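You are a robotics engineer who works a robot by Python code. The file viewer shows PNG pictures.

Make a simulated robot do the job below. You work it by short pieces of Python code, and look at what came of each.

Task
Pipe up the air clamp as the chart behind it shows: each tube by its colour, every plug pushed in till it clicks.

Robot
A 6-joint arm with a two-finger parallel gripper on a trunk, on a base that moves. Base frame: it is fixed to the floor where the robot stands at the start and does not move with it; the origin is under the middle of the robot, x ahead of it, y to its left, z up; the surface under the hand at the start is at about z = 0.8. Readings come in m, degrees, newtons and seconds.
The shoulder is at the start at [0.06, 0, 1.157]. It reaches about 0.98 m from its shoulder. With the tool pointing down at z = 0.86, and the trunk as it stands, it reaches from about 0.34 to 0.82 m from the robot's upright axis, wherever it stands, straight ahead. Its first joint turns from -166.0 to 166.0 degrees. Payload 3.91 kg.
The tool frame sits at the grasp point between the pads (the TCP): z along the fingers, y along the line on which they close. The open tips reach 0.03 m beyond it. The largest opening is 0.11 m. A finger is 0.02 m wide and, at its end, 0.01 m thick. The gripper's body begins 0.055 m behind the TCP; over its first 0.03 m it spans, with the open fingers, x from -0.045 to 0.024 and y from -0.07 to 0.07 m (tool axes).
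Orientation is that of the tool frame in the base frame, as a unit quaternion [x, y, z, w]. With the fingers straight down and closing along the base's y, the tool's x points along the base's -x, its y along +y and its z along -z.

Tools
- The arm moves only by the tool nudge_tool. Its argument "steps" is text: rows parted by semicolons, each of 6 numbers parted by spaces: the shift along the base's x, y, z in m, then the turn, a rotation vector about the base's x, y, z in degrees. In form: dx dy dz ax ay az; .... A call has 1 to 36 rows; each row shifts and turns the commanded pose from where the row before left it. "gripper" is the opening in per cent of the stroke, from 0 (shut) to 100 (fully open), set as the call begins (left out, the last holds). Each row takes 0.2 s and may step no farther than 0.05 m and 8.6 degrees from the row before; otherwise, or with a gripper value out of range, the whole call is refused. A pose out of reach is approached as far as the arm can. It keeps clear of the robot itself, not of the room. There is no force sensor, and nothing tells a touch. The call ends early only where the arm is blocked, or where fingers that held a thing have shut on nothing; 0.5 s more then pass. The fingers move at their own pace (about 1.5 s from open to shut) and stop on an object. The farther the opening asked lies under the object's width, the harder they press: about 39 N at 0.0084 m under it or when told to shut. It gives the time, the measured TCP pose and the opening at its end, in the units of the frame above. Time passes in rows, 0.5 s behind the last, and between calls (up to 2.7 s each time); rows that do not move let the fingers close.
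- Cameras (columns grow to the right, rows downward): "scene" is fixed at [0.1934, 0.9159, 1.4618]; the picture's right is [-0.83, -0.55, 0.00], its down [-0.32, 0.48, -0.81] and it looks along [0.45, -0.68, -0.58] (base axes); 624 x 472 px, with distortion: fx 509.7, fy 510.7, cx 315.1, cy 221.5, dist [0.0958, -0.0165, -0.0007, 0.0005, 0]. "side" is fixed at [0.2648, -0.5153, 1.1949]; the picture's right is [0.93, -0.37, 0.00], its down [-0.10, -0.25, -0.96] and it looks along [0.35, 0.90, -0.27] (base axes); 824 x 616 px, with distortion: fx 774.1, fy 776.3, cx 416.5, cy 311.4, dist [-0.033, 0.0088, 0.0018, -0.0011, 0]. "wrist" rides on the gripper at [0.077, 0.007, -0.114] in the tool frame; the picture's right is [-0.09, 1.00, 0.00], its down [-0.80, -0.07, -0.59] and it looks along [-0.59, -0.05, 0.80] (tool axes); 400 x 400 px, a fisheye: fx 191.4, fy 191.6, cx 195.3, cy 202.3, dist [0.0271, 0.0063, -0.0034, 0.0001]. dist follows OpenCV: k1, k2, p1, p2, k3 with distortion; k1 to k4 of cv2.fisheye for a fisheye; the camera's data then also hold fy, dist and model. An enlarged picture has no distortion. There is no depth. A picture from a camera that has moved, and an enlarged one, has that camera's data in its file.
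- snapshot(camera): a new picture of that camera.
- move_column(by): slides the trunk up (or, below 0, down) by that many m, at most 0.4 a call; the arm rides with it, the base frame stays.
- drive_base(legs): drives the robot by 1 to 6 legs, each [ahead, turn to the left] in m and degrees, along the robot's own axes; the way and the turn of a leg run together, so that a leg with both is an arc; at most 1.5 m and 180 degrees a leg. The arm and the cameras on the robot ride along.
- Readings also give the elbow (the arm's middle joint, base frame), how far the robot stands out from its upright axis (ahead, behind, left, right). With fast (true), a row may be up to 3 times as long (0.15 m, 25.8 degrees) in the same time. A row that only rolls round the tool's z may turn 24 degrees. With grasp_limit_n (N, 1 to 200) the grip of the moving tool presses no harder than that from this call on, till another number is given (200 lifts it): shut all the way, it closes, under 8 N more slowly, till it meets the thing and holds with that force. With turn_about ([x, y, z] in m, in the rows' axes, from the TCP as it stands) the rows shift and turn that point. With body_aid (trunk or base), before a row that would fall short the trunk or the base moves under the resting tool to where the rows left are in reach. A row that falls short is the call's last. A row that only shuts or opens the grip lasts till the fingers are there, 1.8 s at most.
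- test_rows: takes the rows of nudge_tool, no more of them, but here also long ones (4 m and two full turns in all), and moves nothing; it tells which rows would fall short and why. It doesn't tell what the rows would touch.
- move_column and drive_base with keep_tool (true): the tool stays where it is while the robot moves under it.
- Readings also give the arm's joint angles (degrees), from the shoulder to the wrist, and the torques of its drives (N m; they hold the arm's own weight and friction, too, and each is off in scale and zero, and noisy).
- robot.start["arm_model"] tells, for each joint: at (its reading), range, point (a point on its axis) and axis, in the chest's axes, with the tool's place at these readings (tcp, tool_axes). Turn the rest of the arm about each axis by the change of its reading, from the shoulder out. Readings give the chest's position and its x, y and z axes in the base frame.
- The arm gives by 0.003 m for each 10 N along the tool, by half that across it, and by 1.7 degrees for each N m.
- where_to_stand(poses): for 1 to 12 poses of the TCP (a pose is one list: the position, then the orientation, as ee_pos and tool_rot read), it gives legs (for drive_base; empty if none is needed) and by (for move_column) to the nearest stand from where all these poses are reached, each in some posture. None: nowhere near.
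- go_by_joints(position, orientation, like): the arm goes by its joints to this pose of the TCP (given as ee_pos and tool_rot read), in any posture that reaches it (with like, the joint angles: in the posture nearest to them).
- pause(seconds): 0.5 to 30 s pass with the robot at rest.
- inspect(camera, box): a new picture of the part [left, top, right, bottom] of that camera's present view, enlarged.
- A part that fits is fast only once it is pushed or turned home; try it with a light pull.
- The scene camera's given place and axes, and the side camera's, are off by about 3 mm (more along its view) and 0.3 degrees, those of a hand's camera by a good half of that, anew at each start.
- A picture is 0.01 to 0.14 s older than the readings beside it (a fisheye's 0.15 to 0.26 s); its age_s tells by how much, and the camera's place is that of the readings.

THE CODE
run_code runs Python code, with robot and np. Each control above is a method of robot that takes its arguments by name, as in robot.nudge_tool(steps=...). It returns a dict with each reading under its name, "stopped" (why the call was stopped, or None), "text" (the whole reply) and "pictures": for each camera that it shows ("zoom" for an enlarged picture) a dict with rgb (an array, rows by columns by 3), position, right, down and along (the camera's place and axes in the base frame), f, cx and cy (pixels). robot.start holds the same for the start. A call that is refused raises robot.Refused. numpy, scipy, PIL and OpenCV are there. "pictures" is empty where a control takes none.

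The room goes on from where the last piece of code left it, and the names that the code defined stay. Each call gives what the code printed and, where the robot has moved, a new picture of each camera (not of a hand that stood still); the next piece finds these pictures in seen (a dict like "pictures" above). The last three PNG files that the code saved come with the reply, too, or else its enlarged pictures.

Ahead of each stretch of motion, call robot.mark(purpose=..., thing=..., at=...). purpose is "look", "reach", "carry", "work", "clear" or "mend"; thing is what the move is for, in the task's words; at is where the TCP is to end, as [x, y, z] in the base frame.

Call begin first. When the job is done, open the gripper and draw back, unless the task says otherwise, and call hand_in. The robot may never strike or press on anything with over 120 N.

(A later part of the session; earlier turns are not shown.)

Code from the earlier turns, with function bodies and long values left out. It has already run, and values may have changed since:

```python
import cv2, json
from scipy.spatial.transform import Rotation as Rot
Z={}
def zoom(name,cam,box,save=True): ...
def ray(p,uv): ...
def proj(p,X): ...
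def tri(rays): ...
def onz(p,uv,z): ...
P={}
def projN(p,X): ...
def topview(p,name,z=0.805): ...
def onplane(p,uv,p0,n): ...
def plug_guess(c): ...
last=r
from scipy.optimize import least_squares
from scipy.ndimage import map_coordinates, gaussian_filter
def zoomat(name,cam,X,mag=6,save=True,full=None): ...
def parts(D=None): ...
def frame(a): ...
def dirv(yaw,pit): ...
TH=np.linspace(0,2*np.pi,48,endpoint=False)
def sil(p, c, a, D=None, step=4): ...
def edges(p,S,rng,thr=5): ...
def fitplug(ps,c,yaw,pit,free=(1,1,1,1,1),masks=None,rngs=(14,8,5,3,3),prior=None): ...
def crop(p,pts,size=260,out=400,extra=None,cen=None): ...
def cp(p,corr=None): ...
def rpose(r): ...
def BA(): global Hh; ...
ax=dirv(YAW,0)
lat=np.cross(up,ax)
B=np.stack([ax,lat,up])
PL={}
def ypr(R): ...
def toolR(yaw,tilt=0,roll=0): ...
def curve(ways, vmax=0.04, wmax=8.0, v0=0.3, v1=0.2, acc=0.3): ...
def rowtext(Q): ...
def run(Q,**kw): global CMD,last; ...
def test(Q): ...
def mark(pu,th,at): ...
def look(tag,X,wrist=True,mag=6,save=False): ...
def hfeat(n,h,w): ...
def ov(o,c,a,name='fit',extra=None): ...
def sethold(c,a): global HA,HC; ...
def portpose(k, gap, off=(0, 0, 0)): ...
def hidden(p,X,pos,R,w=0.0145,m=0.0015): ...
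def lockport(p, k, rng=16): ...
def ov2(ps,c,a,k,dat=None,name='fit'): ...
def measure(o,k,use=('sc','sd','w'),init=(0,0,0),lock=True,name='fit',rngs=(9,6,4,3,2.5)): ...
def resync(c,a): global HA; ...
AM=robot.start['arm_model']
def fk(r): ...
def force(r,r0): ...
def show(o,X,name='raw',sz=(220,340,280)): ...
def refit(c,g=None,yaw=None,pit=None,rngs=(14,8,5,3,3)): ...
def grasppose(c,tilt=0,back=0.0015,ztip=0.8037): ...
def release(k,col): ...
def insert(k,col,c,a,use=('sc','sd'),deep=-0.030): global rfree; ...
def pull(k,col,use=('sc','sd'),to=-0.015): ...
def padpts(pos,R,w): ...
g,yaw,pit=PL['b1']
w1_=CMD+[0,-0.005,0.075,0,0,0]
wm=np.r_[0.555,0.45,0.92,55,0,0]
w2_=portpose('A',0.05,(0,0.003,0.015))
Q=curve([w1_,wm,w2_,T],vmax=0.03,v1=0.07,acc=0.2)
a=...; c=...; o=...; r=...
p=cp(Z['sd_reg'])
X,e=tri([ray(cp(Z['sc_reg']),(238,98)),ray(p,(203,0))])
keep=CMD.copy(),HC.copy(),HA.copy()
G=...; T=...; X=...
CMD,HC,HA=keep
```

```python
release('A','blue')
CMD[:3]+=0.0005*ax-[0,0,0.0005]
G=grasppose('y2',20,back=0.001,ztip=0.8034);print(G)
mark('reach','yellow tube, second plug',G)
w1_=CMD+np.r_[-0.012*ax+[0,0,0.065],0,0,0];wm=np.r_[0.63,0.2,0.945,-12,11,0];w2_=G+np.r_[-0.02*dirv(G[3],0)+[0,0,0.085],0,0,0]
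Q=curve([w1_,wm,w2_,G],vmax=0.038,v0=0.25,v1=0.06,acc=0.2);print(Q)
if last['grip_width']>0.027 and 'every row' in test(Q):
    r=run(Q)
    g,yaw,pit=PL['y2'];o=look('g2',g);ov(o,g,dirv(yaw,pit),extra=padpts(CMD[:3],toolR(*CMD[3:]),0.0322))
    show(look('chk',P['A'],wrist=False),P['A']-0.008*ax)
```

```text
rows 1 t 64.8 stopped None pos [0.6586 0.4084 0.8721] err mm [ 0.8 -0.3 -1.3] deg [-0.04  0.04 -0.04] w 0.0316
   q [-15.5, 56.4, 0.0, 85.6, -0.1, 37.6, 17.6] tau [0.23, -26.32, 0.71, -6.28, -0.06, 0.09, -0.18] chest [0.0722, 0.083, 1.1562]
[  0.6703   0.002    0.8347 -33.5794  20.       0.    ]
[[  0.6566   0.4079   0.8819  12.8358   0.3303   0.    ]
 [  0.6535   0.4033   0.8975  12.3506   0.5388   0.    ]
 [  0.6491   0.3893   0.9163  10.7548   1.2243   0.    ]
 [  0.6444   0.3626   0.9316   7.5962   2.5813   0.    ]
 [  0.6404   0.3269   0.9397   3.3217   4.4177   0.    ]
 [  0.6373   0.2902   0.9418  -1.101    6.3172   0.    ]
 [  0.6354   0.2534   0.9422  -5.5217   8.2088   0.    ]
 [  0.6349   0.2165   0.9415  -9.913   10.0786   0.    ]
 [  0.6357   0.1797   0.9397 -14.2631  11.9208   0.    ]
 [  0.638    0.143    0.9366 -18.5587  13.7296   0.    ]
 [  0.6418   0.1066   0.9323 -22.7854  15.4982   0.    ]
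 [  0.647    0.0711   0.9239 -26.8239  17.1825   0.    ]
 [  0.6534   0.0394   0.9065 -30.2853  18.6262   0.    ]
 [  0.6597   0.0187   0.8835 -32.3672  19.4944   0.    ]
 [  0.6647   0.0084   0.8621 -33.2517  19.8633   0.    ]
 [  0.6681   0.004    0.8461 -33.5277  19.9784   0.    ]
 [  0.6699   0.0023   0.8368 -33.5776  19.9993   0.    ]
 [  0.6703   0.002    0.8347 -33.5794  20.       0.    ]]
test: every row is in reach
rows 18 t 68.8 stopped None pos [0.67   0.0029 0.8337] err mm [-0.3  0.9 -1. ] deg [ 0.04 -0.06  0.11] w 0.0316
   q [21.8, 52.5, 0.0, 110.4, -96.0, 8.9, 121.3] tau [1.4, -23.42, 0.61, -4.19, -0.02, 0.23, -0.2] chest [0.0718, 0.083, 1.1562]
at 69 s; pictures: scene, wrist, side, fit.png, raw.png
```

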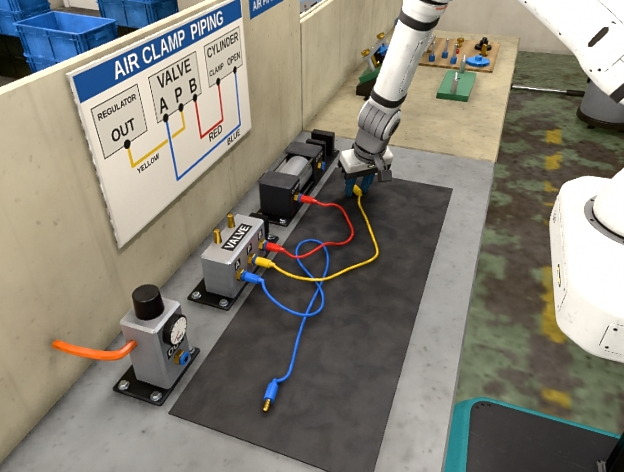

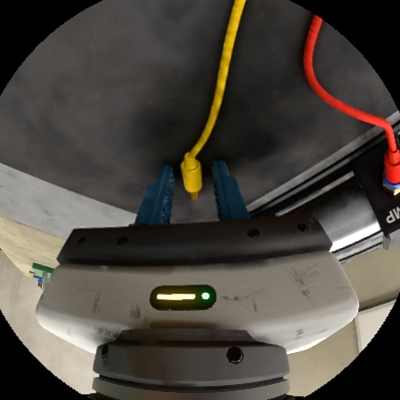

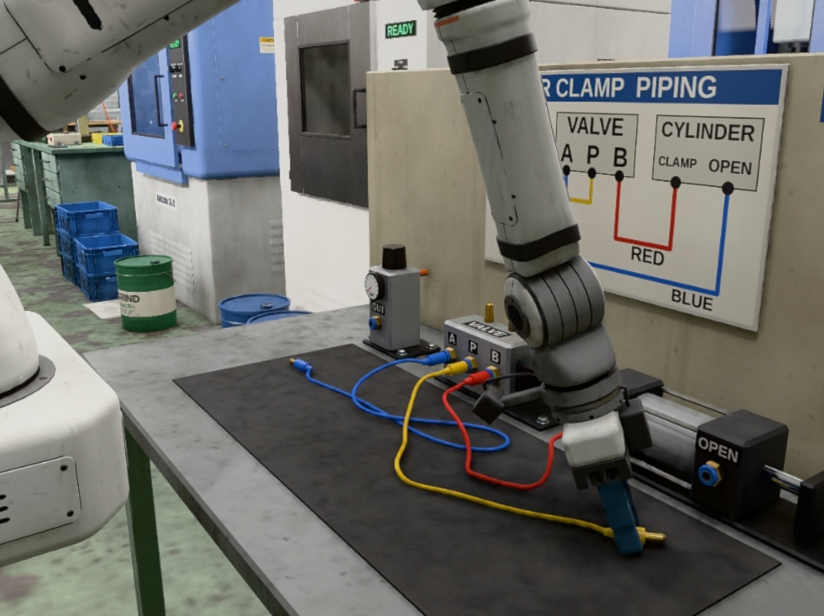

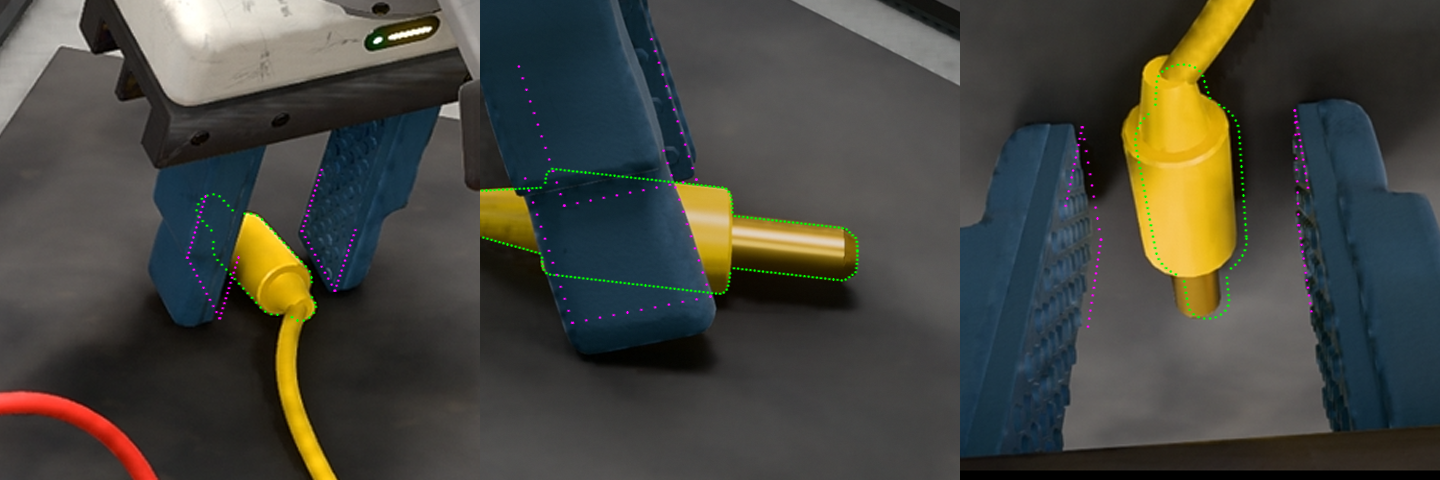

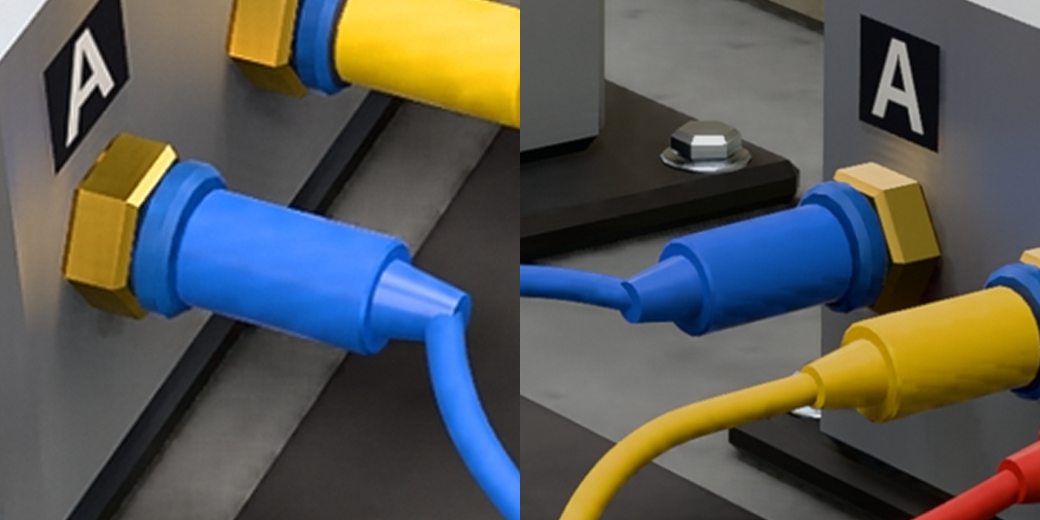

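```python
def fkq(qd,r):
    q=np.array(qd)-AM['at'];R=np.eye(3);t=np.zeros(3)
    for i in range(7):
        p_=R@np.array(AM['point'][i])+t;a_=R@np.array(AM['axis'][i])
        D=Rot.from_rotvec(a_*np.radians(q[i])).as_matrix();R=D@R;t=D@(t-p_)+p_
    C=np.array(r['chest axes']).T
    return C@(R@np.array(AM['tcp'])+t)+r['chest position'],Rot.from_matrix(C@R@np.array(AM['tool_axes']).T)
def ikpath(Q):
    q=np.array(last['joint angles'],float);out=[];prev=CMD
    for T in Q:
        for s in (0.5,1):
            U=prev+(T-prev)*s
            def res(x):
                p,R=fkq(np.r_[x[:2],0,x[2:]],last);return np.r_[(p-U[:3])*300,np.degrees((R*toolR(*U[3:]).inv()).as_rotvec())]
            x=least_squares(res,np.r_[q[:2],q[3:]],method='lm').x;q=np.r_[x[:2],0,x[2:]]
        out.append(x);prev=T
    return np.array(out)
g,yaw,pit=PL['y2'];sethold(g,dirv(yaw,pit))
T=portpose('OUT',0.005)
w1_=CMD+[-0.02,0.012,0.11,0,-4,0]
wa=np.r_[0.49,0.17,1.04,-12,8,0]
wb=np.r_[0.49,0.40,1.02,8,12,0]
w2_=portpose('OUT',0.022,(0,-0.012,0.008))
Q=curve([w1_,wa,wb,w2_,T],vmax=0.038,v1=0.04,acc=0.18);print(np.hstack([Q,np.round(ikpath(Q),1)]));test(Q)
```

```text
in hand [-0.9397  0.     27.0012] [-0.9397  0.      0.342 ]
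[[  0.6682   0.0034   0.8457 -33.5514  19.5927   0.      21.8     50.9    111.1    -87.5      8.7    112.9   ]
 [  0.6639   0.0065   0.8631 -33.3849  18.926    0.      21.6     48.4    112.3    -75.       8.7    100.3   ]
 [  0.6564   0.0123   0.8862 -32.894   17.9838   0.      21.2     44.9    114.2    -59.2      9.3     84.4   ]
 [  0.6443   0.0226   0.9136 -31.8083  16.7588   0.      20.5     40.4    116.7    -43.8     10.6     68.6   ]
 [  0.6261   0.0389   0.9424 -29.8581  15.3019   0.      19.2     35.4    120.     -31.6     12.6     55.9   ]
 [  0.6047   0.0588   0.9663 -27.291   13.8927   0.      17.3     30.6    123.5    -23.9     14.5     47.6   ]
 [  0.5812   0.0814   0.9853 -24.2549  12.563    0.      14.8     26.2    127.     -18.8     16.1     42.    ]
 [  0.5567   0.106    1.0003 -20.9008  11.3438   0.      11.8     22.2    130.4    -15.4     17.6     38.4   ]
 [  0.5347   0.134    1.0128 -17.3651  10.3564   0.       7.8     18.8    133.     -13.1     19.2     36.5   ]
 [  0.5163   0.1655   1.0226 -13.7057   9.6761   0.       3.      16.3    134.7    -11.9     20.7     36.5   ]
 [  0.5025   0.2001   1.0289 -10.0103   9.3557   0.      -2.5     14.9    135.2    -11.5     22.      37.9   ]
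 [  0.4938   0.2367   1.0316  -6.3898   9.4137   0.      -8.2     14.9    134.5    -12.      22.8     40.4   ]
 [  0.4902   0.2743   1.0308  -2.9407   9.8255   0.     -13.6     16.1    132.8    -13.      23.2     43.2   ]
 [  0.4906   0.3119   1.0268   0.2626  10.5017   0.     -18.4     18.4    130.1    -14.5     23.4     46.    ]
 [  0.4933   0.3488   1.0194   3.1216  11.3138   0.     -22.5     21.3    126.9    -16.3     23.2     48.9   ]
 [  0.4984   0.3846   1.0085   5.5775  12.2518   0.     -25.9     24.9    123.2    -18.4     22.9     51.7   ]
 [  0.5058   0.4188   0.9942   7.5902  13.3051   0.     -28.6     29.     119.     -20.7     22.4     54.6   ]
 [  0.5153   0.4509   0.9767   9.1433  14.4568   0.     -30.8     33.5    114.5    -23.4     22.      57.6   ]
 [  0.5268   0.4807   0.9565  10.2458  15.6874   0.     -32.4     38.2    109.6    -26.3     21.6     60.8   ]
 [  0.5396   0.5088   0.9347  11.034   16.9517   0.     -33.6     43.1    104.4    -29.1     21.4     63.8   ]
 [  0.5521   0.5351   0.9143  11.7351  18.0959   0.     -34.6     47.7     99.     -31.      21.7     65.7   ]
 [  0.5628   0.5564   0.8982  12.2668  18.9637   0.     -35.3     51.4     94.2    -31.8     22.3     66.3   ]
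 [  0.5715   0.5726   0.8864  12.631   19.5581   0.     -35.8     54.3     90.1    -31.8     23.1     66.2   ]
 [  0.5783   0.5837   0.8787  12.8334  19.8884   0.     -36.      56.4     87.1    -31.3     23.8     65.6   ]
 [  0.5827   0.5897   0.875   12.8975  19.9931   0.     -36.      57.5     85.2    -30.7     24.4     64.8   ]
 [  0.5836   0.5908   0.8744  12.9     19.9971   0.     -36.      57.7     84.9    -30.6     24.5     64.7   ]]
test: every row is in reach
at 69 s; pictures: scene, wrist, side
```

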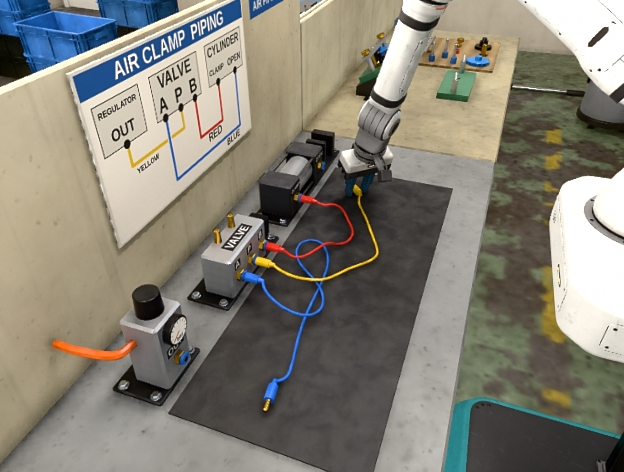

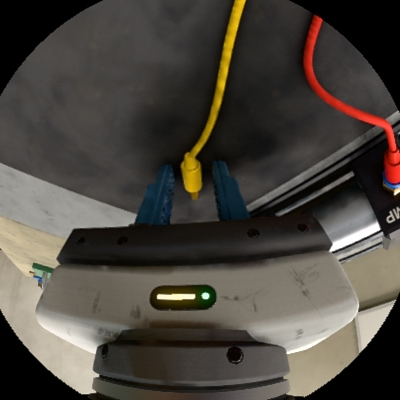

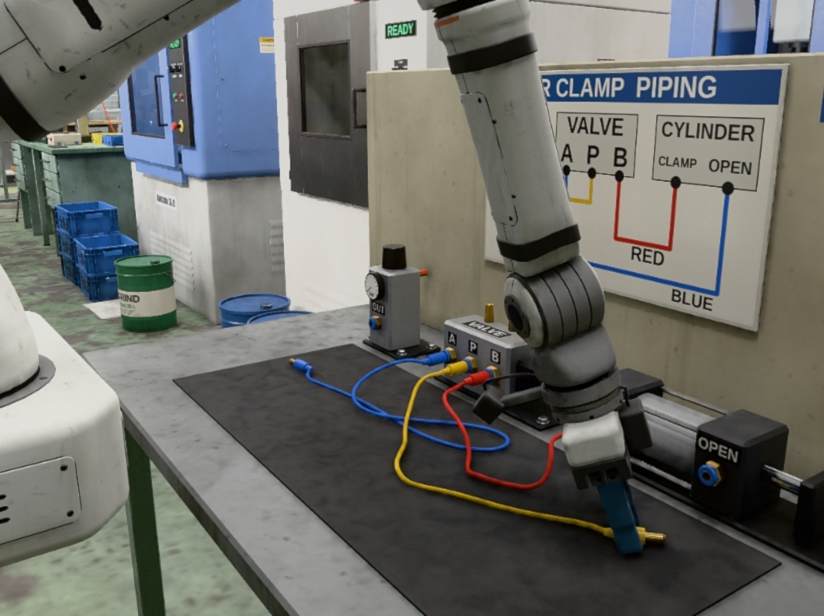

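```python
r=run(np.array([CMD]),gripper=0)
mark('carry','yellow tube plug to regulator port OUT',T)
wb=np.r_[0.49,0.36,1.025,6,11,0];wc=np.r_[0.57,0.48,0.90,12.9,19,0]
w2_=portpose('OUT',0.018,(0,-0.012,0.002))
Q=curve([w1_,wa,wb,wc,w2_,T],vmax=0.038,v0=0.25,v1=0.04,acc=0.18);print(np.hstack([Q,np.round(ikpath(Q),1)])[-14:])
if 0.011<r['grip_width']<0.016 and 'every row' in test(Q):
    r=run(Q);rfree=r
    o=look('s1',P['OUT']-0.02*ax);c,a=measure(o,'OUT',('sd','w'))
    R=toolR(*CMD[3:]);ov(o,CMD[:3]+R.apply(HC),R.apply(HA),name='exp',extra=np.vstack([padpts(CMD[:3],R,0.0134),CMD[:3]+R.apply([hfeat(f,Hh,0.0134) for f in ['R0','R1']])]))
```

```text
rows 1 t 69.8 stopped None pos [0.67   0.0026 0.8337] err mm [-0.3  0.6 -1. ] deg [ 0.04 -0.06  0.11] w 0.0135
   q [21.8, 52.5, 0.0, 110.4, -95.9, 8.9, 121.3] tau [0.18, -23.22, 0.79, -3.86, -0.17, 0.13, -0.15] chest [0.072, 0.0829, 1.1562]
[[  0.4906   0.2871   1.0299  -0.937    9.8923   0.     -15.2     16.8    131.9    -12.9     23.4     42.6   ]
 [  0.4942   0.3226   1.022    2.2248  10.7266   0.     -19.3     19.7    129.     -14.8     22.8     45.3   ]
 [  0.5013   0.356    1.009    4.9941  11.7984   0.     -22.6     23.5    125.7    -17.3     21.7     48.2   ]
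 [  0.5118   0.3863   0.9914   7.2689  13.0809   0.     -25.      27.9    122.     -20.7     20.2     51.6   ]
 [  0.5253   0.4126   0.9699   9.0105  14.5235   0.     -26.6     32.6    118.2    -25.1     18.6     55.7   ]
 [  0.5403   0.4362   0.9463  10.3315  16.0314   0.     -27.7     37.5    114.1    -30.3     17.      60.6   ]
 [  0.5539   0.4618   0.924   11.4919  17.4325   0.     -29.      42.2    109.4    -34.9     16.3     65.1   ]
 [  0.5651   0.4904   0.9042  12.416   18.6339   0.     -30.5     46.7    104.2    -37.5     16.6     68.1   ]
 [  0.5713   0.5211   0.8902  12.8819  19.4082   0.     -32.4     50.4     98.9    -37.3     18.1     68.9   ]
 [  0.573    0.548    0.8834  12.9     19.6973   0.     -34.1     53.      94.2    -35.3     20.2     68.2   ]
 [  0.5758   0.5685   0.8787  12.9     19.878    0.     -35.2     55.1     90.2    -33.4     22.      67.1   ]
 [  0.5795   0.5824   0.8758  12.9     19.9711   0.     -35.8     56.6     87.1    -31.8     23.5     65.9   ]
 [  0.5828   0.5896   0.8746  12.9     19.9963   0.     -36.      57.5     85.2    -30.8     24.3     64.9   ]
 [  0.5836   0.5908   0.8744  12.9     19.9971   0.     -36.      57.7     84.9    -30.6     24.5     64.7   ]]
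test: every row is in reach
rows 27 t 75.5 stopped None pos [0.5823 0.5903 0.8731] err mm [-1.3 -0.5 -1.3] deg [-0.12 -0.16  0.21] w 0.0135
   q [-36.0, 57.6, 0.0, 85.2, -30.5, 24.2, 64.8] tau [0.45, -26.56, 0.68, -6.48, -0.27, -0.35, -0.14] chest [0.0719, 0.083, 1.1562]
wrist lock (np.float64(-3.1), np.float64(-4.8), np.float64(0.45))
tip-port mm [-6.42 -1.32 -0.54] body-expected [-1.41 -0.58 -0.27] yaw,pit -1.36 -0.49 res 0.47 [49, 32]
at 76 s; pictures: scene, wrist, side, fit.png, exp.png
```

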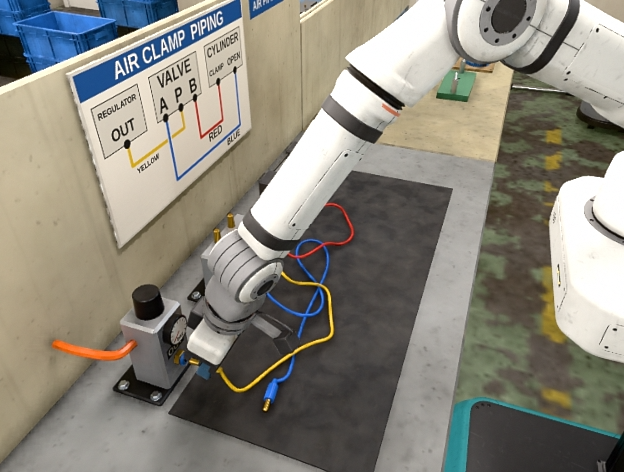

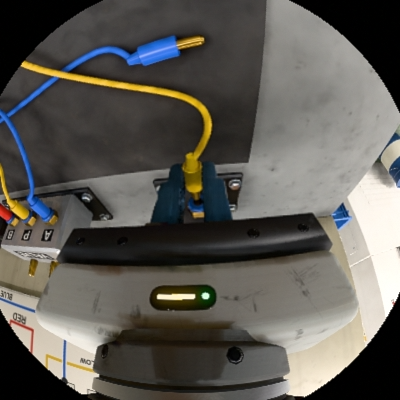

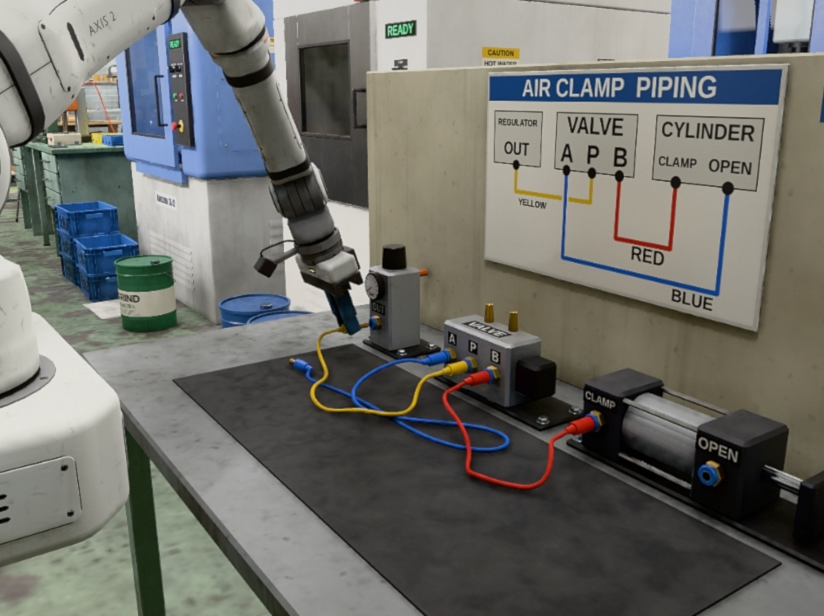

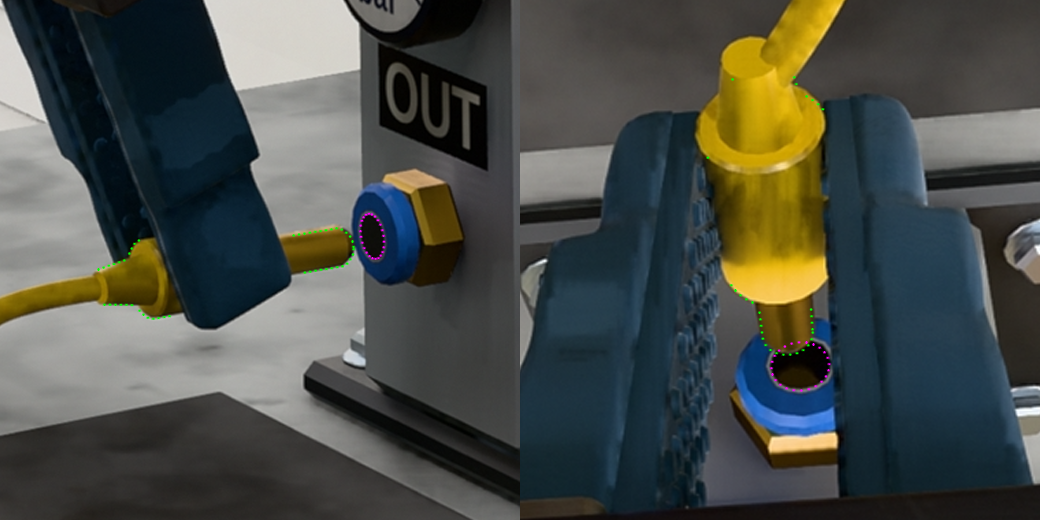

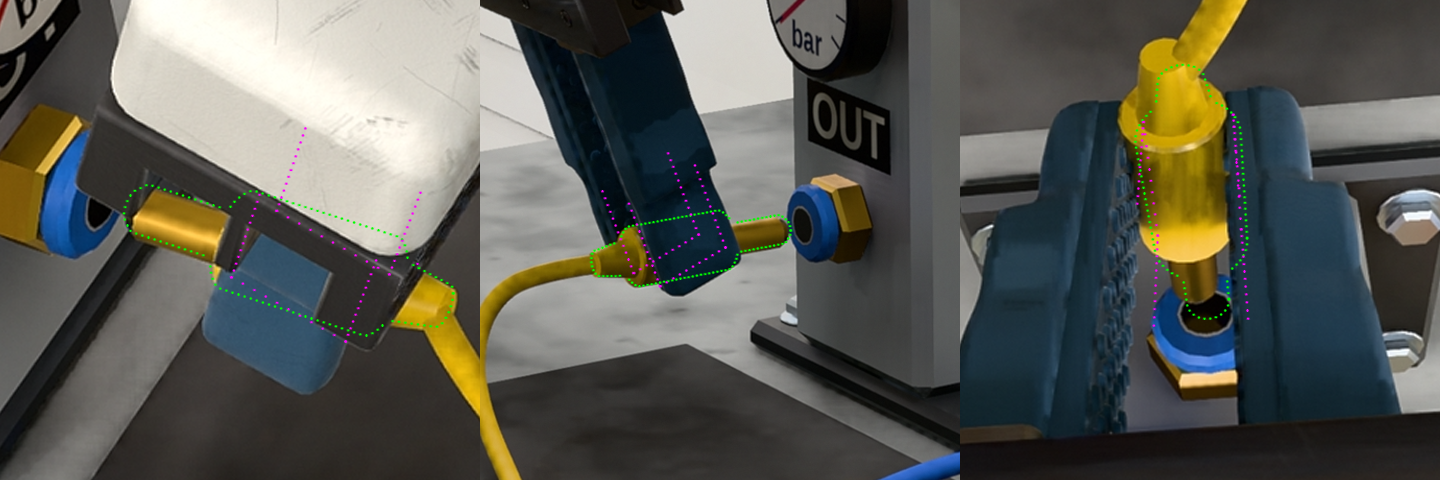

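```python
measure0=measure
def measure(o,k,use=('sc','sd','w'),**kw):
    c,a=measure0(o,k,use,**kw)
    if len(use)==1:
        d=c-cp(o[use[0]])['position'];c=c-d*((c-P[k])@lat)/(d@lat);print('  on the axis',np.round(B@(c+0.031*a-P[k])*1000,2))
    return c,a
a=ax.copy();c=P['OUT']+np.array([-0.0064-0.031-0.0005,-0.0008,-0.0005])@B
insert('OUT','yellow',c,a,use=('sd',),deep=-0.031)
zoomat('sd_gauge','side',P['OUT']+[0,0,0.04],5)
```

```text
resync [-0.95 -0.8  -0.5 ]
rows 5 t 77.0 stopped None pos [0.5976 0.5937 0.8742] err mm [ 1.3  0.  -0.2] deg [-0.33 -0.17  0.14] w 0.0135
   q [-35.3, 58.9, 0.0, 82.0, -28.2, 26.0, 61.8] tau [-0.55, -28.01, 0.77, -7.86, -0.39, -1.4, -0.23] chest [0.0718, 0.0826, 1.1562]
force on plug (along, left, up) [ 2.5  3.4 -0.3]
rows 6 t 78.5 stopped None pos [0.6068 0.5959 0.8757] err mm [-11.9  -2.9   1.3] deg [-0.18 -1.38 -0.22] w 0.0135
   q [-34.4, 60.4, 0.0, 78.4, -23.8, 28.4, 56.3] tau [15.67, -34.06, 0.72, -17.5, -2.68, -4.89, -0.16] chest [0.0677, 0.0833, 1.1567]
force on plug (along, left, up) [36.9 -0.3 -4.7]
tip-port mm [18.47  0.31  0.18] body-expected [-12.53   0.32   0.6 ] yaw,pit -0.01 -0.79 res 0.04 [22]
  on the axis [18.28 -0.01  0.29]
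rows 4 t 79.5 stopped None pos [0.6061 0.5957 0.8734] err mm [ 3.5  0.6 -1. ] deg [-0.33  0.17  0.1 ] w 0.0135
   q [-34.8, 59.5, 0.0, 80.5, -27.8, 26.3, 60.7] tau [-5.63, -27.69, 0.84, -5.3, 0.33, -0.28, -0.21] chest [0.0737, 0.083, 1.1561]
force on plug (along, left, up) [-9.5  3.7  4.1]
tip-port mm [18.35  0.42  0.39] body-expected [3.86 0.38 0.1 ] yaw,pit 0.08 0.53 res 0.09 [22]
  on the axis [18.13  0.04  0.52]
at 79 s; pictures: scene, wrist, side, fit.png, raw.png, sd_gauge.png
```

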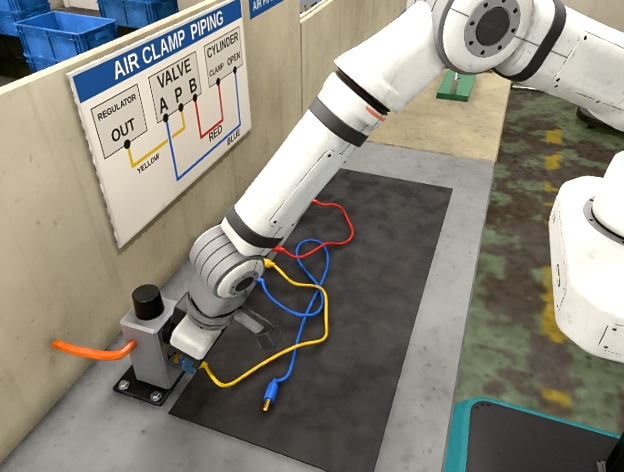

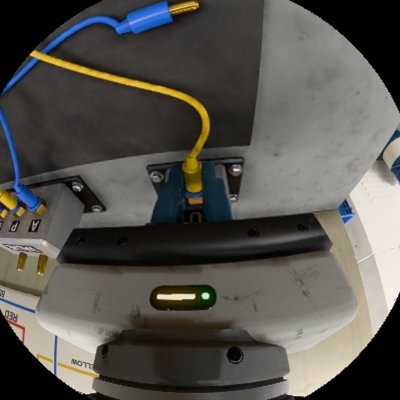

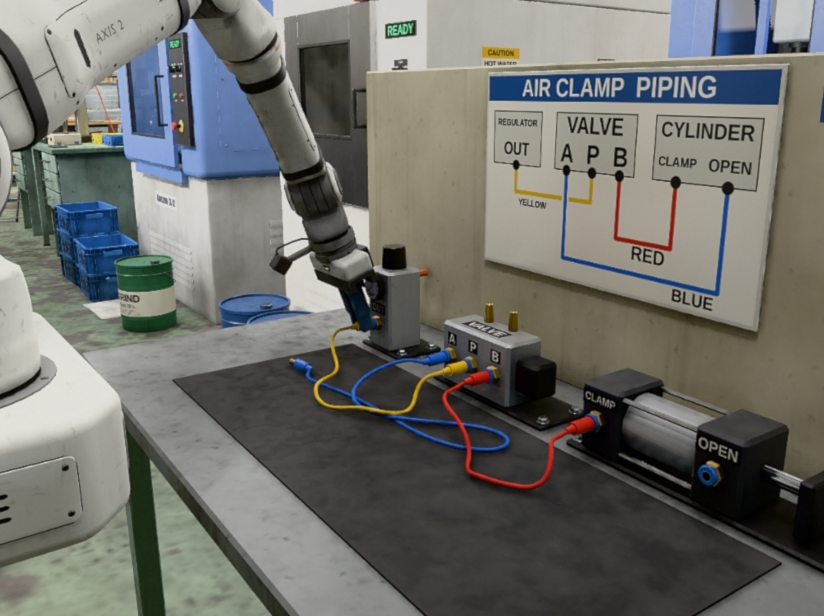

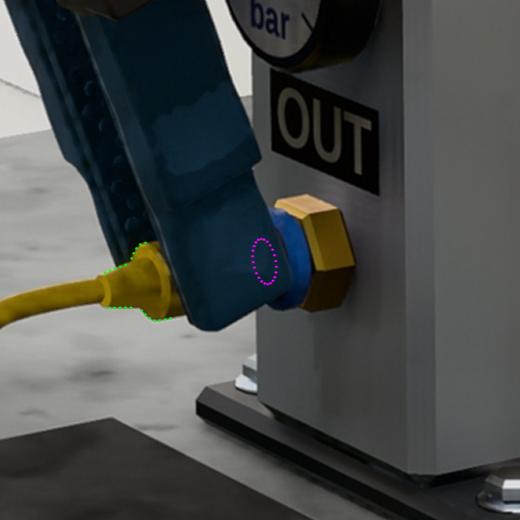

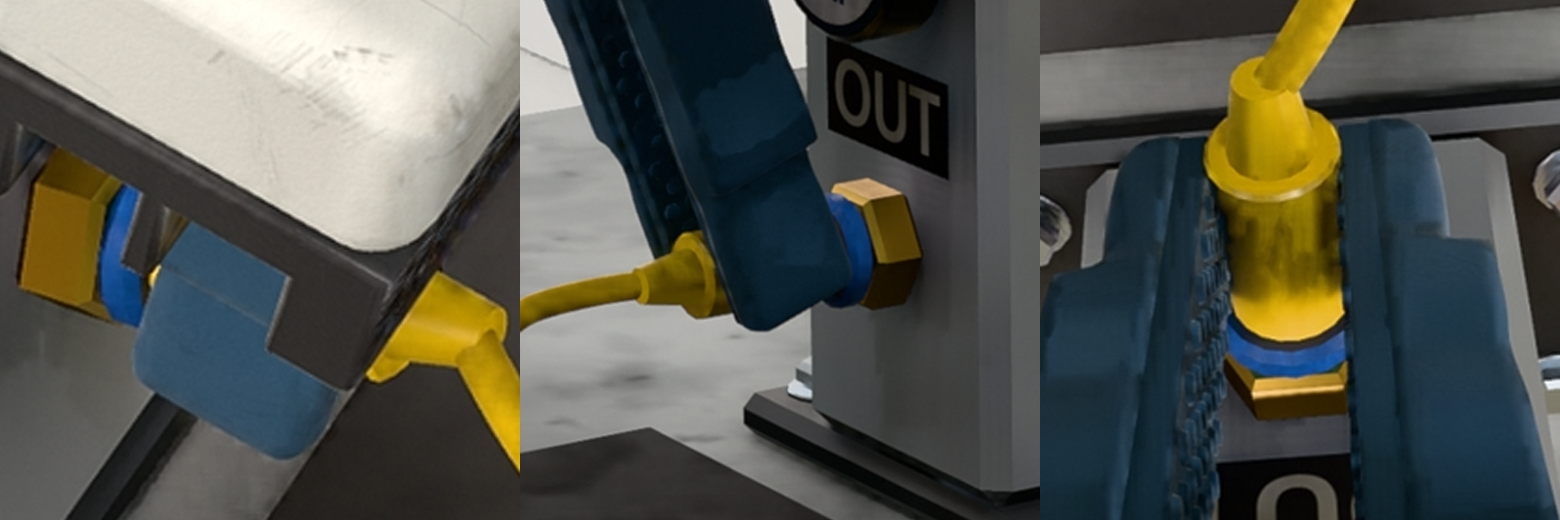

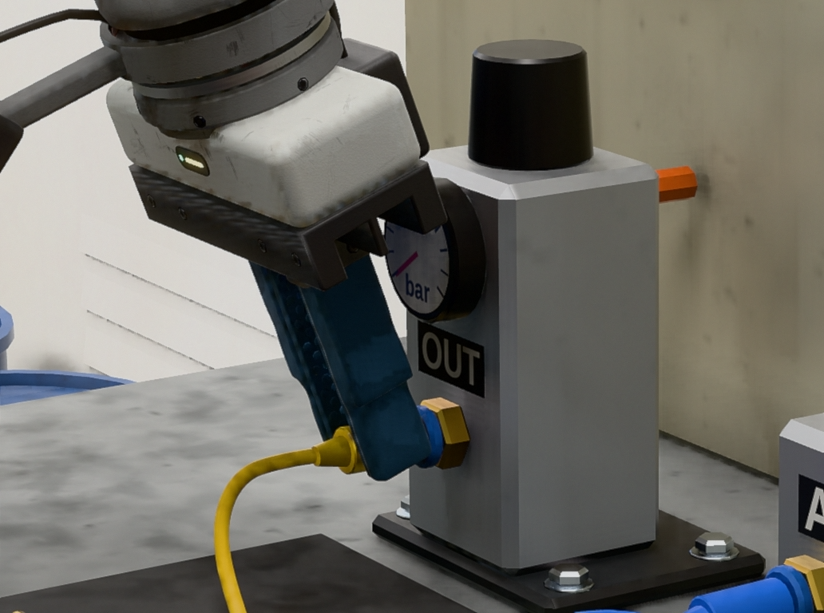

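```python
refit('b2')
ps=zoom('sc_all','scene',[150,180,440,430],save=False);ps['cam']='scene';topview(cp(ps),'top')
pd=zoom('sd_all','side',[270,290,530,485],save=False);pd['cam']='side'
def ymask(p):
    h=cv2.cvtColor(p['rgb'],cv2.COLOR_RGB2HSV);return (h[...,0]>18)&(h[...,0]<32)&(h[...,1]>150)&(h[...,2]>70)
g,yaw,pit=PL['b2'];F=np.stack(frame(dirv(yaw,0)))
L=np.mgrid[-0.06:0.06:0.01,-0.09:0.04:0.001,-0.008:0.07:0.001].reshape(3,-1).T;ok=np.ones(len(L),bool)
for p in [ps,pd]:
    uv=projN(cp(p),g+L@F);ok&=map_coordinates(ymask(p).astype(float),[uv[:,1],uv[:,0]],order=0)>0
for s in np.unique(L[ok,0]): print(np.round(L[ok&(L[:,0]==s)].mean(0)*1000))
```

```text
b2 [0.5064 0.5576 0.8096] [110.85  -0.65   0.03] moved [-0.1  0.   0.1]
[-60. -16.   3.]
[-50. -25.   1.]
[-40. -34.   1.]
[-30. -41.   2.]
[-20. -47.   2.]
[-10. -53.   4.]
[  0. -58.   7.]
[ 10. -71.  21.]
[ 20. -67.  26.]
[30.  2.  1.]
at 79 s; pictures: fit_b2.png, top.png
```

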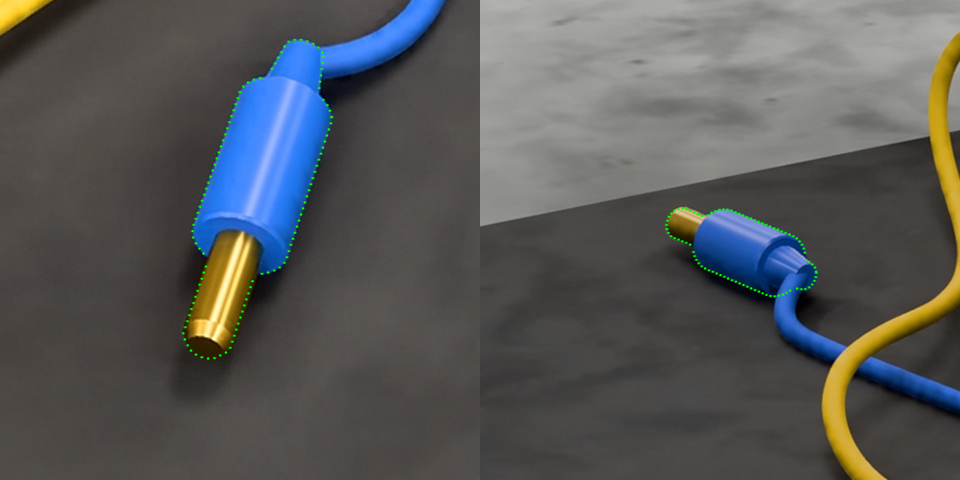

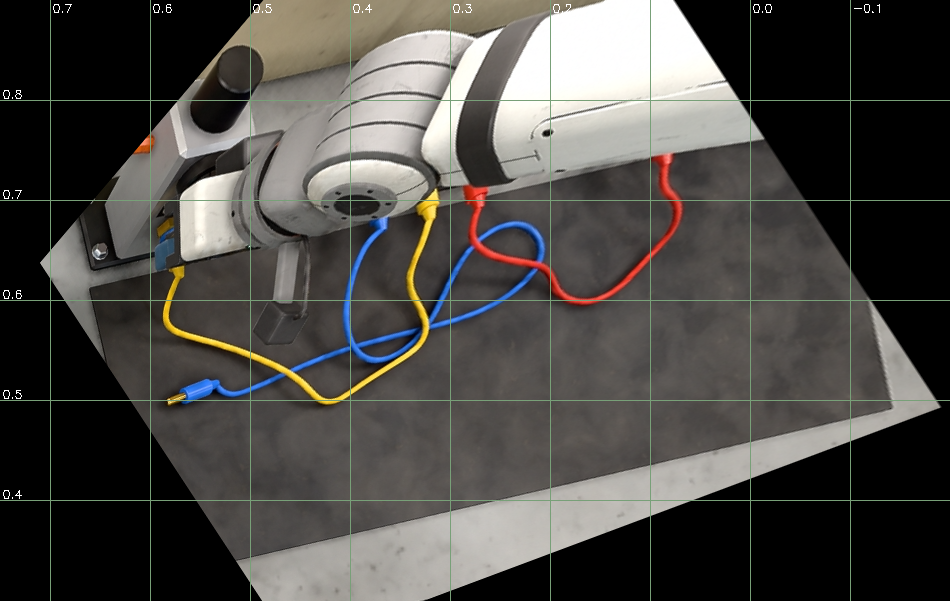

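```python
def regclear(Q):
    pts=[P['OUT']+np.array([0.001,0.023*np.cos(t),0.06+0.023*np.sin(t)])@B for t in TH]+[P['OUT']+np.array([0.001,0,0.06])@B]
    pts+=[P['OUT']+np.array([0.015,y,z])@B for y in(-.033,0,.033) for z in(0.04,0.06,0.085)]+[P['OUT']+np.array([0.028,0,z])@B for z in(0.1,0.135)]
    out=[]
    for q in Q:
        Y=toolR(*q[3:]).inv().apply(np.array(pts)-q[:3])
        out.append(min(np.linalg.norm(np.maximum(np.maximum(np.array(lo)-Y,Y-hi),0),axis=1).min() for lo,hi in[([-.025,-.066,-.13],[.025,.066,-.055]),([-.046,-.02,-.12],[0,.02,-.058]),([-.013,-.034,-.06],[.013,.034,.03])]))
    return np.round(np.array(out)*1000)
release('OUT','yellow')
CMD[:3]+=0.0012*ax+0.0008*lat
G=grasppose('b2',0,back=0.002);print(G)
mark('reach','blue tube, second plug',G)
w1_=CMD+np.r_[-0.022*ax+[0,0,0.04],0,0,0];wm=np.r_[0.535,0.572,0.915,55,10,0];w2_=G+[0,0,0.06,0,0,0]
Q=curve([w1_,wm,w2_,G],vmax=0.028,v1=0.08,acc=0.22);print(np.hstack([Q,np.round(ikpath(Q),1),regclear(Q)[:,None]]))
if last['grip_width']>0.027 and regclear(Q).min()>8 and 'every row' in test(Q):
    r=run(Q)
    g,yaw,pit=PL['b2'];o=look('g2',g);ov(o,g,dirv(yaw,pit),extra=padpts(CMD[:3],toolR(*CMD[3:]),0.0322))
    show(look('chk',P['OUT'],wrist=False),P['OUT']-0.008*ax)
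```

```text
rows 1 t 80.2 stopped None pos [0.6063 0.598  0.8745] err mm [0.3 2.1 0.1] deg [-0.21  0.17  0.07] w 0.0316
   q [-34.8, 59.7, 0.0, 80.0, -27.5, 26.6, 60.4] tau [0.68, -27.91, 0.77, -6.26, -0.12, -0.35, -0.2] chest [0.0721, 0.083, 1.1553]
[  0.5071   0.5557   0.8337 110.8515   0.       0.    ]
[[  0.6029   0.596    0.8816  13.0894  19.9522   0.     -34.9     58.5     81.1    -27.1     26.7     59.7     14.    ]
 [  0.5949   0.5939   0.8935  14.5117  19.6144   0.     -35.2     56.5     83.2    -26.1     26.5     57.7     18.    ]
 [  0.5817   0.5898   0.9068  19.528   18.4232   0.     -35.2     53.8     86.4    -22.      25.5     49.5     27.    ]
 [  0.5694   0.5855   0.9133  26.9751  16.6549   0.     -34.9     51.9     88.8    -15.5     24.6     36.3     36.    ]
 [  0.5594   0.5817   0.9147  34.7325  14.8133   0.     -34.6     51.      90.3     -9.      24.7     22.5     43.    ]
 [  0.5508   0.5782   0.9144  42.5037  13.0306   0.     -34.2     50.5     91.1     -3.5     25.5      9.7     49.    ]
 [  0.5433   0.5749   0.9134  50.2946  11.3363   0.     -34.      50.3     91.5      0.6     26.9     -1.8     55.    ]
 [  0.5367   0.572    0.912   58.1018   9.7184   0.     -33.8     50.3     91.6      3.3     28.6    -12.      61.    ]
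 [  0.531    0.5692   0.91    65.9226   8.1678   0.     -33.8     50.5     91.4      4.8     30.4    -21.1     61.    ]
 [  0.526    0.5666   0.9076  73.755    6.6766   0.     -33.8     50.7     91.2      5.3     32.1    -29.3     57.    ]
 [  0.5217   0.5642   0.9049  81.5973   5.2386   0.     -34.      51.1     90.9      5.1     33.7    -36.8     55.    ]
 [  0.5178   0.5619   0.9009  89.4454   3.8327   0.     -34.2     51.6     90.6      4.3     35.     -43.7     55.    ]
 [  0.5139   0.5596   0.8934  97.2937   2.4275   0.     -34.6     52.4     90.3      3.1     35.7    -50.2     57.    ]
 [  0.5101   0.5574   0.8788 104.828    1.0785   0.     -35.1     53.9     90.1      1.5     35.4    -56.      60.    ]
 [  0.5078   0.5561   0.8588 109.3602   0.267    0.     -35.4     56.      89.6      0.4     34.3    -59.3     61.    ]
 [  0.5072   0.5558   0.8443 110.6159   0.0422   0.     -35.5     57.6     89.1      0.1     33.3    -60.2     61.    ]
 [  0.5071   0.5557   0.8359 110.8417   0.0018   0.     -35.5     58.6     88.7      0.      32.7    -60.4     61.    ]
 [  0.5071   0.5557   0.8337 110.8515   0.       0.     -35.5     58.8     88.6      0.      32.6    -60.4     61.    ]]
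test: every row is in reach
rows 18 t 84.1 stopped None pos [0.5075 0.5556 0.8344] err mm [ 0.4 -0.1  0.7] deg [-0.08  0.19  0.13] w 0.0316
   q [-35.4, 58.9, 0.0, 88.6, 0.4, 32.6, -60.6] tau [0.15, -25.8, 0.61, -5.68, -0.03, -0.1, -0.14] chest [0.0721, 0.0829, 1.1553]
at 84 s; pictures: scene, wrist, side, fit.png, raw.png
```

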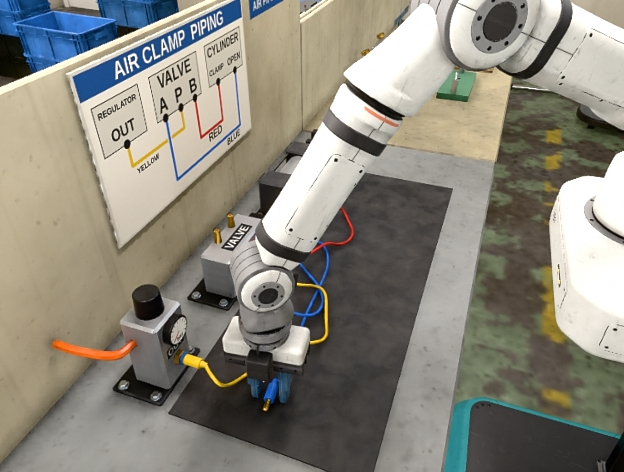

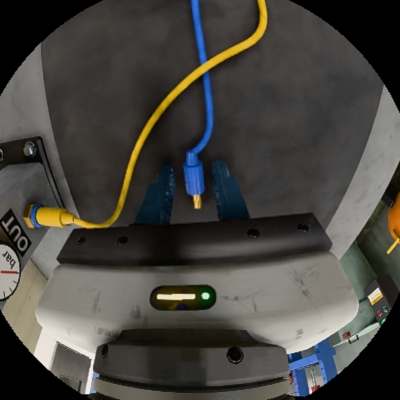

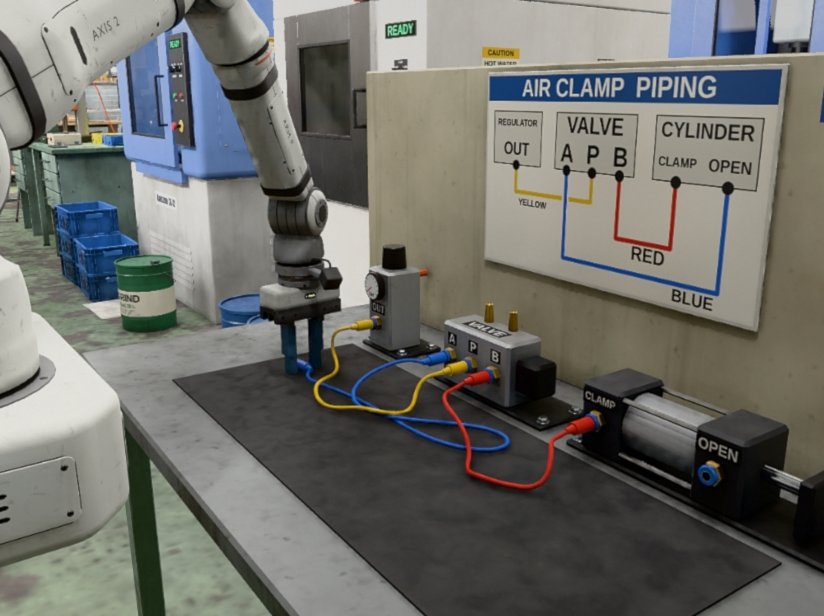

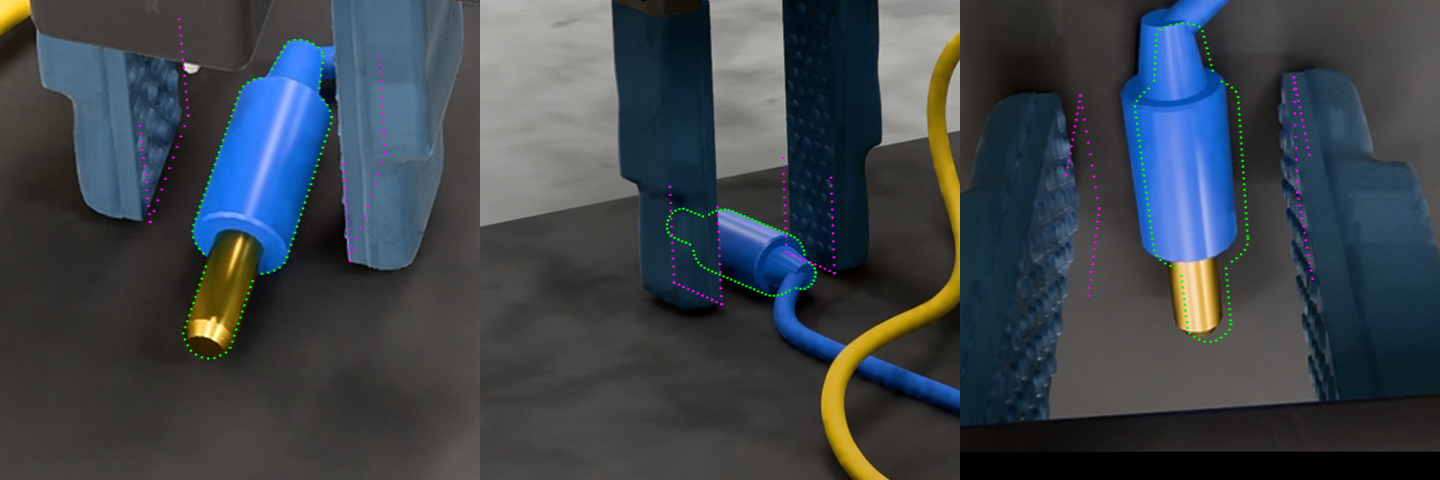

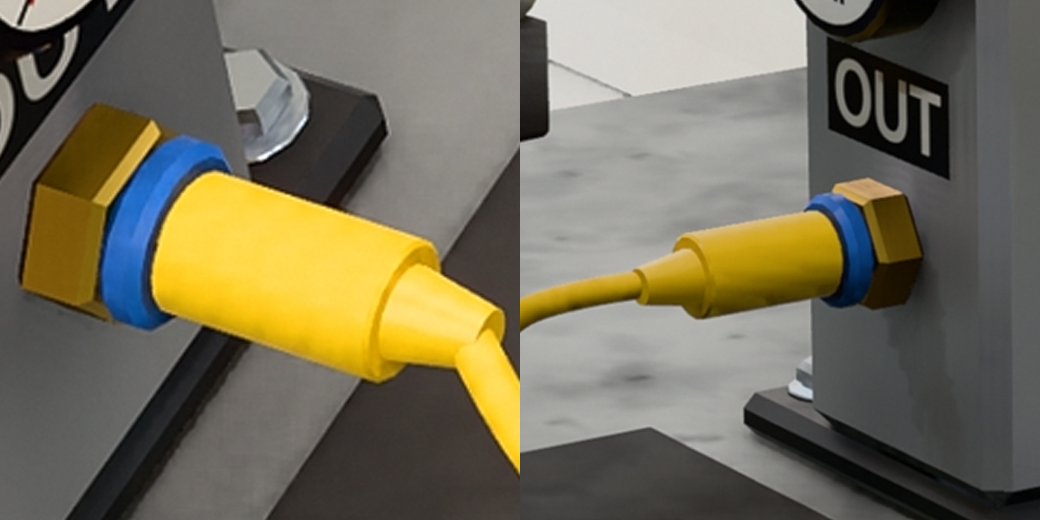

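```python
CMD[2]+=0.0007
r=run(np.array([G,G]),gripper=0)
g,yaw,pit=PL['b2'];sethold(g,dirv(yaw,pit))
T=portpose('OPEN',0.006)
mark('carry','blue tube plug to cylinder port OPEN',T)
w1_=CMD+[-0.005,0,0.035,0,0,0]
wa=np.r_[0.42,0.49,0.90,100,0,0]
wb=np.r_[0.43,0.32,1.0,65,0,0]
wc=np.r_[0.56,0.10,0.97,28,0,0]
w2_=portpose('OPEN',0.05,(0,0.005,0.010))
Q=curve([w1_,wa,wb,wc,w2_,T],vmax=0.036,v0=0.25,v1=0.04,acc=0.18);print(np.hstack([Q,np.round(ikpath(Q),1)]))
if 0.011<r['grip_width']<0.016 and 'every row' in test(Q):
    r=run(Q);rfree=r
    o=look('s1',P['OPEN']-0.02*ax);c2,a2=measure(o,'OPEN',('sc','sd'));c,a=measure(o,'OPEN')
```

```text
rows 2 t 85.1 stopped None pos [0.5071 0.5556 0.8328] err mm [ 0.  -0.1 -0.9] deg [-0.23  0.19  0.13] w 0.0136
   q [-35.4, 59.0, 0.0, 88.5, 0.5, 32.6, -60.7] tau [0.36, -26.44, 0.71, -5.63, -0.11, -0.04, -0.18] chest [0.0722, 0.083, 1.1553]
in hand [-2.      0.     24.1279] [-0.9999  0.      0.0113]
[[  0.5053   0.5552   0.8421 110.7677   0.       0.     -35.6     57.7     89.4      0.      32.9    -60.2   ]
 [  0.4995   0.5519   0.8553 110.2237   0.       0.     -35.8     55.6     91.3      0.      33.     -59.4   ]
 [  0.4871   0.5431   0.8696 108.7724   0.       0.     -36.2     52.7     95.1      0.      32.2    -57.5   ]
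 [  0.4678   0.5282   0.8815 106.3102   0.       0.     -36.8     49.3    100.5      0.      30.2    -54.5   ]
 [  0.4454   0.5062   0.8927 102.514    0.       0.     -37.3     45.5    107.1      0.      27.4    -50.3   ]
 [  0.432    0.4784   0.9078  97.2645   0.       0.     -36.5     41.3    113.3      0.      25.4    -45.8   ]
 [  0.4259   0.4489   0.9245  91.4369   0.       0.     -34.8     37.2    118.5      0.      24.3    -41.6   ]
 [  0.4245   0.4191   0.9417  85.4016   0.       0.     -32.4     33.2    122.9      0.      24.     -38.    ]
 [  0.4264   0.3892   0.9586  79.2811   0.       0.     -29.4     29.3    126.5      0.      24.2    -34.8   ]
 [  0.4319   0.358    0.972   73.1088   0.       0.     -25.7     26.1    129.3      0.      24.5    -32.4   ]
 [  0.4408   0.326    0.9813  67.0262   0.       0.     -21.2     23.7    131.5      0.      24.8    -30.8   ]
 [  0.4526   0.2941   0.9866  61.1525   0.       0.     -16.2     22.3    132.7      0.      25.     -29.9   ]
 [  0.4666   0.2627   0.9884  55.5523   0.       0.     -11.      21.8    133.2      0.      25.     -29.6   ]
 [  0.4824   0.2321   0.9874  50.2446   0.       0.      -5.8     22.2    132.8      0.      25.     -29.5   ]
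 [  0.4995   0.2024   0.9839  45.218    0.0004   0.      -0.7     23.3    131.6      0.      25.1    -29.5   ]
 [  0.5175   0.1734   0.9789  40.3976   0.0098   0.       4.1     24.9    129.9      0.      25.3    -29.5   ]
 [  0.5363   0.1452   0.9725  35.79     0.0332   0.       8.5     26.9    127.5      0.1     25.6    -29.3   ]
 [  0.5559   0.118    0.9645  31.4455   0.0727   0.      12.4     29.4    124.5      0.1     26.     -28.9   ]
 [  0.5764   0.0921   0.9546  27.4281   0.1308   0.      15.8     32.3    121.       0.2     26.6    -28.4   ]
 [  0.5978   0.068    0.9425  23.8178   0.2103   0.      18.8     35.6    116.9      0.2     27.3    -27.8   ]
 [  0.6201   0.046    0.9282  20.7107   0.3138   0.      21.2     39.3    112.3      0.3     28.1    -27.2   ]
 [  0.6435   0.0262   0.9125  18.0236   0.4292   0.      23.1     43.3    107.2      0.4     29.2    -26.5   ]
 [  0.6676   0.0099   0.8982  15.7392   0.5275   0.      24.5     47.1    101.6      0.5     30.8    -25.6   ]
 [  0.6889  -0.0007   0.8874  14.1876   0.5943   0.      25.2     50.3     96.6      0.5     32.6    -24.7   ]
 [  0.7067  -0.006    0.8799  13.3163   0.6317   0.      25.4     52.8     92.3      0.5     34.3    -24.1   ]
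 [  0.7197  -0.0074   0.8757  12.9704   0.6466   0.      25.3     54.5     89.2      0.5     35.7    -23.6   ]
 [  0.727   -0.0071   0.8737  12.9018   0.6496   0.      25.1     55.4     87.5      0.4     36.5    -23.4   ]
 [  0.7284  -0.007    0.8734  12.9      0.6497   0.      25.1     55.6     87.1      0.4     36.6    -23.3   ]]
test: every row is in reach
rows 28 t 90.9 stopped None pos [ 0.7292 -0.0063  0.8736] err mm [0.8 0.7 0.2] deg [ 0.2   0.02 -0.19] w 0.0136
   q [25.1, 55.9, 0.0, 86.9, 0.2, 36.7, -23.3] tau [0.78, -26.69, 0.74, -5.77, 0.02, -0.13, -0.2] chest [0.0723, 0.0829, 1.1553]
tip-port mm [-4.89 -0.23 -0.02] body-expected [ 1.12 -0.41 -0.22] yaw,pit 0.33 0.36 res 0.24 [29, 41]
wrist lock (np.float64(-10.7), np.float64(3.1), np.float64(0.53))
tip-port mm [-7.23  0.46  0.02] body-expected [-1.22  0.01 -0.5 ] yaw,pit 0.84 0.96 res 0.84 [30, 28, 60]
at 91 s; pictures: scene, wrist, side, fit.png
```

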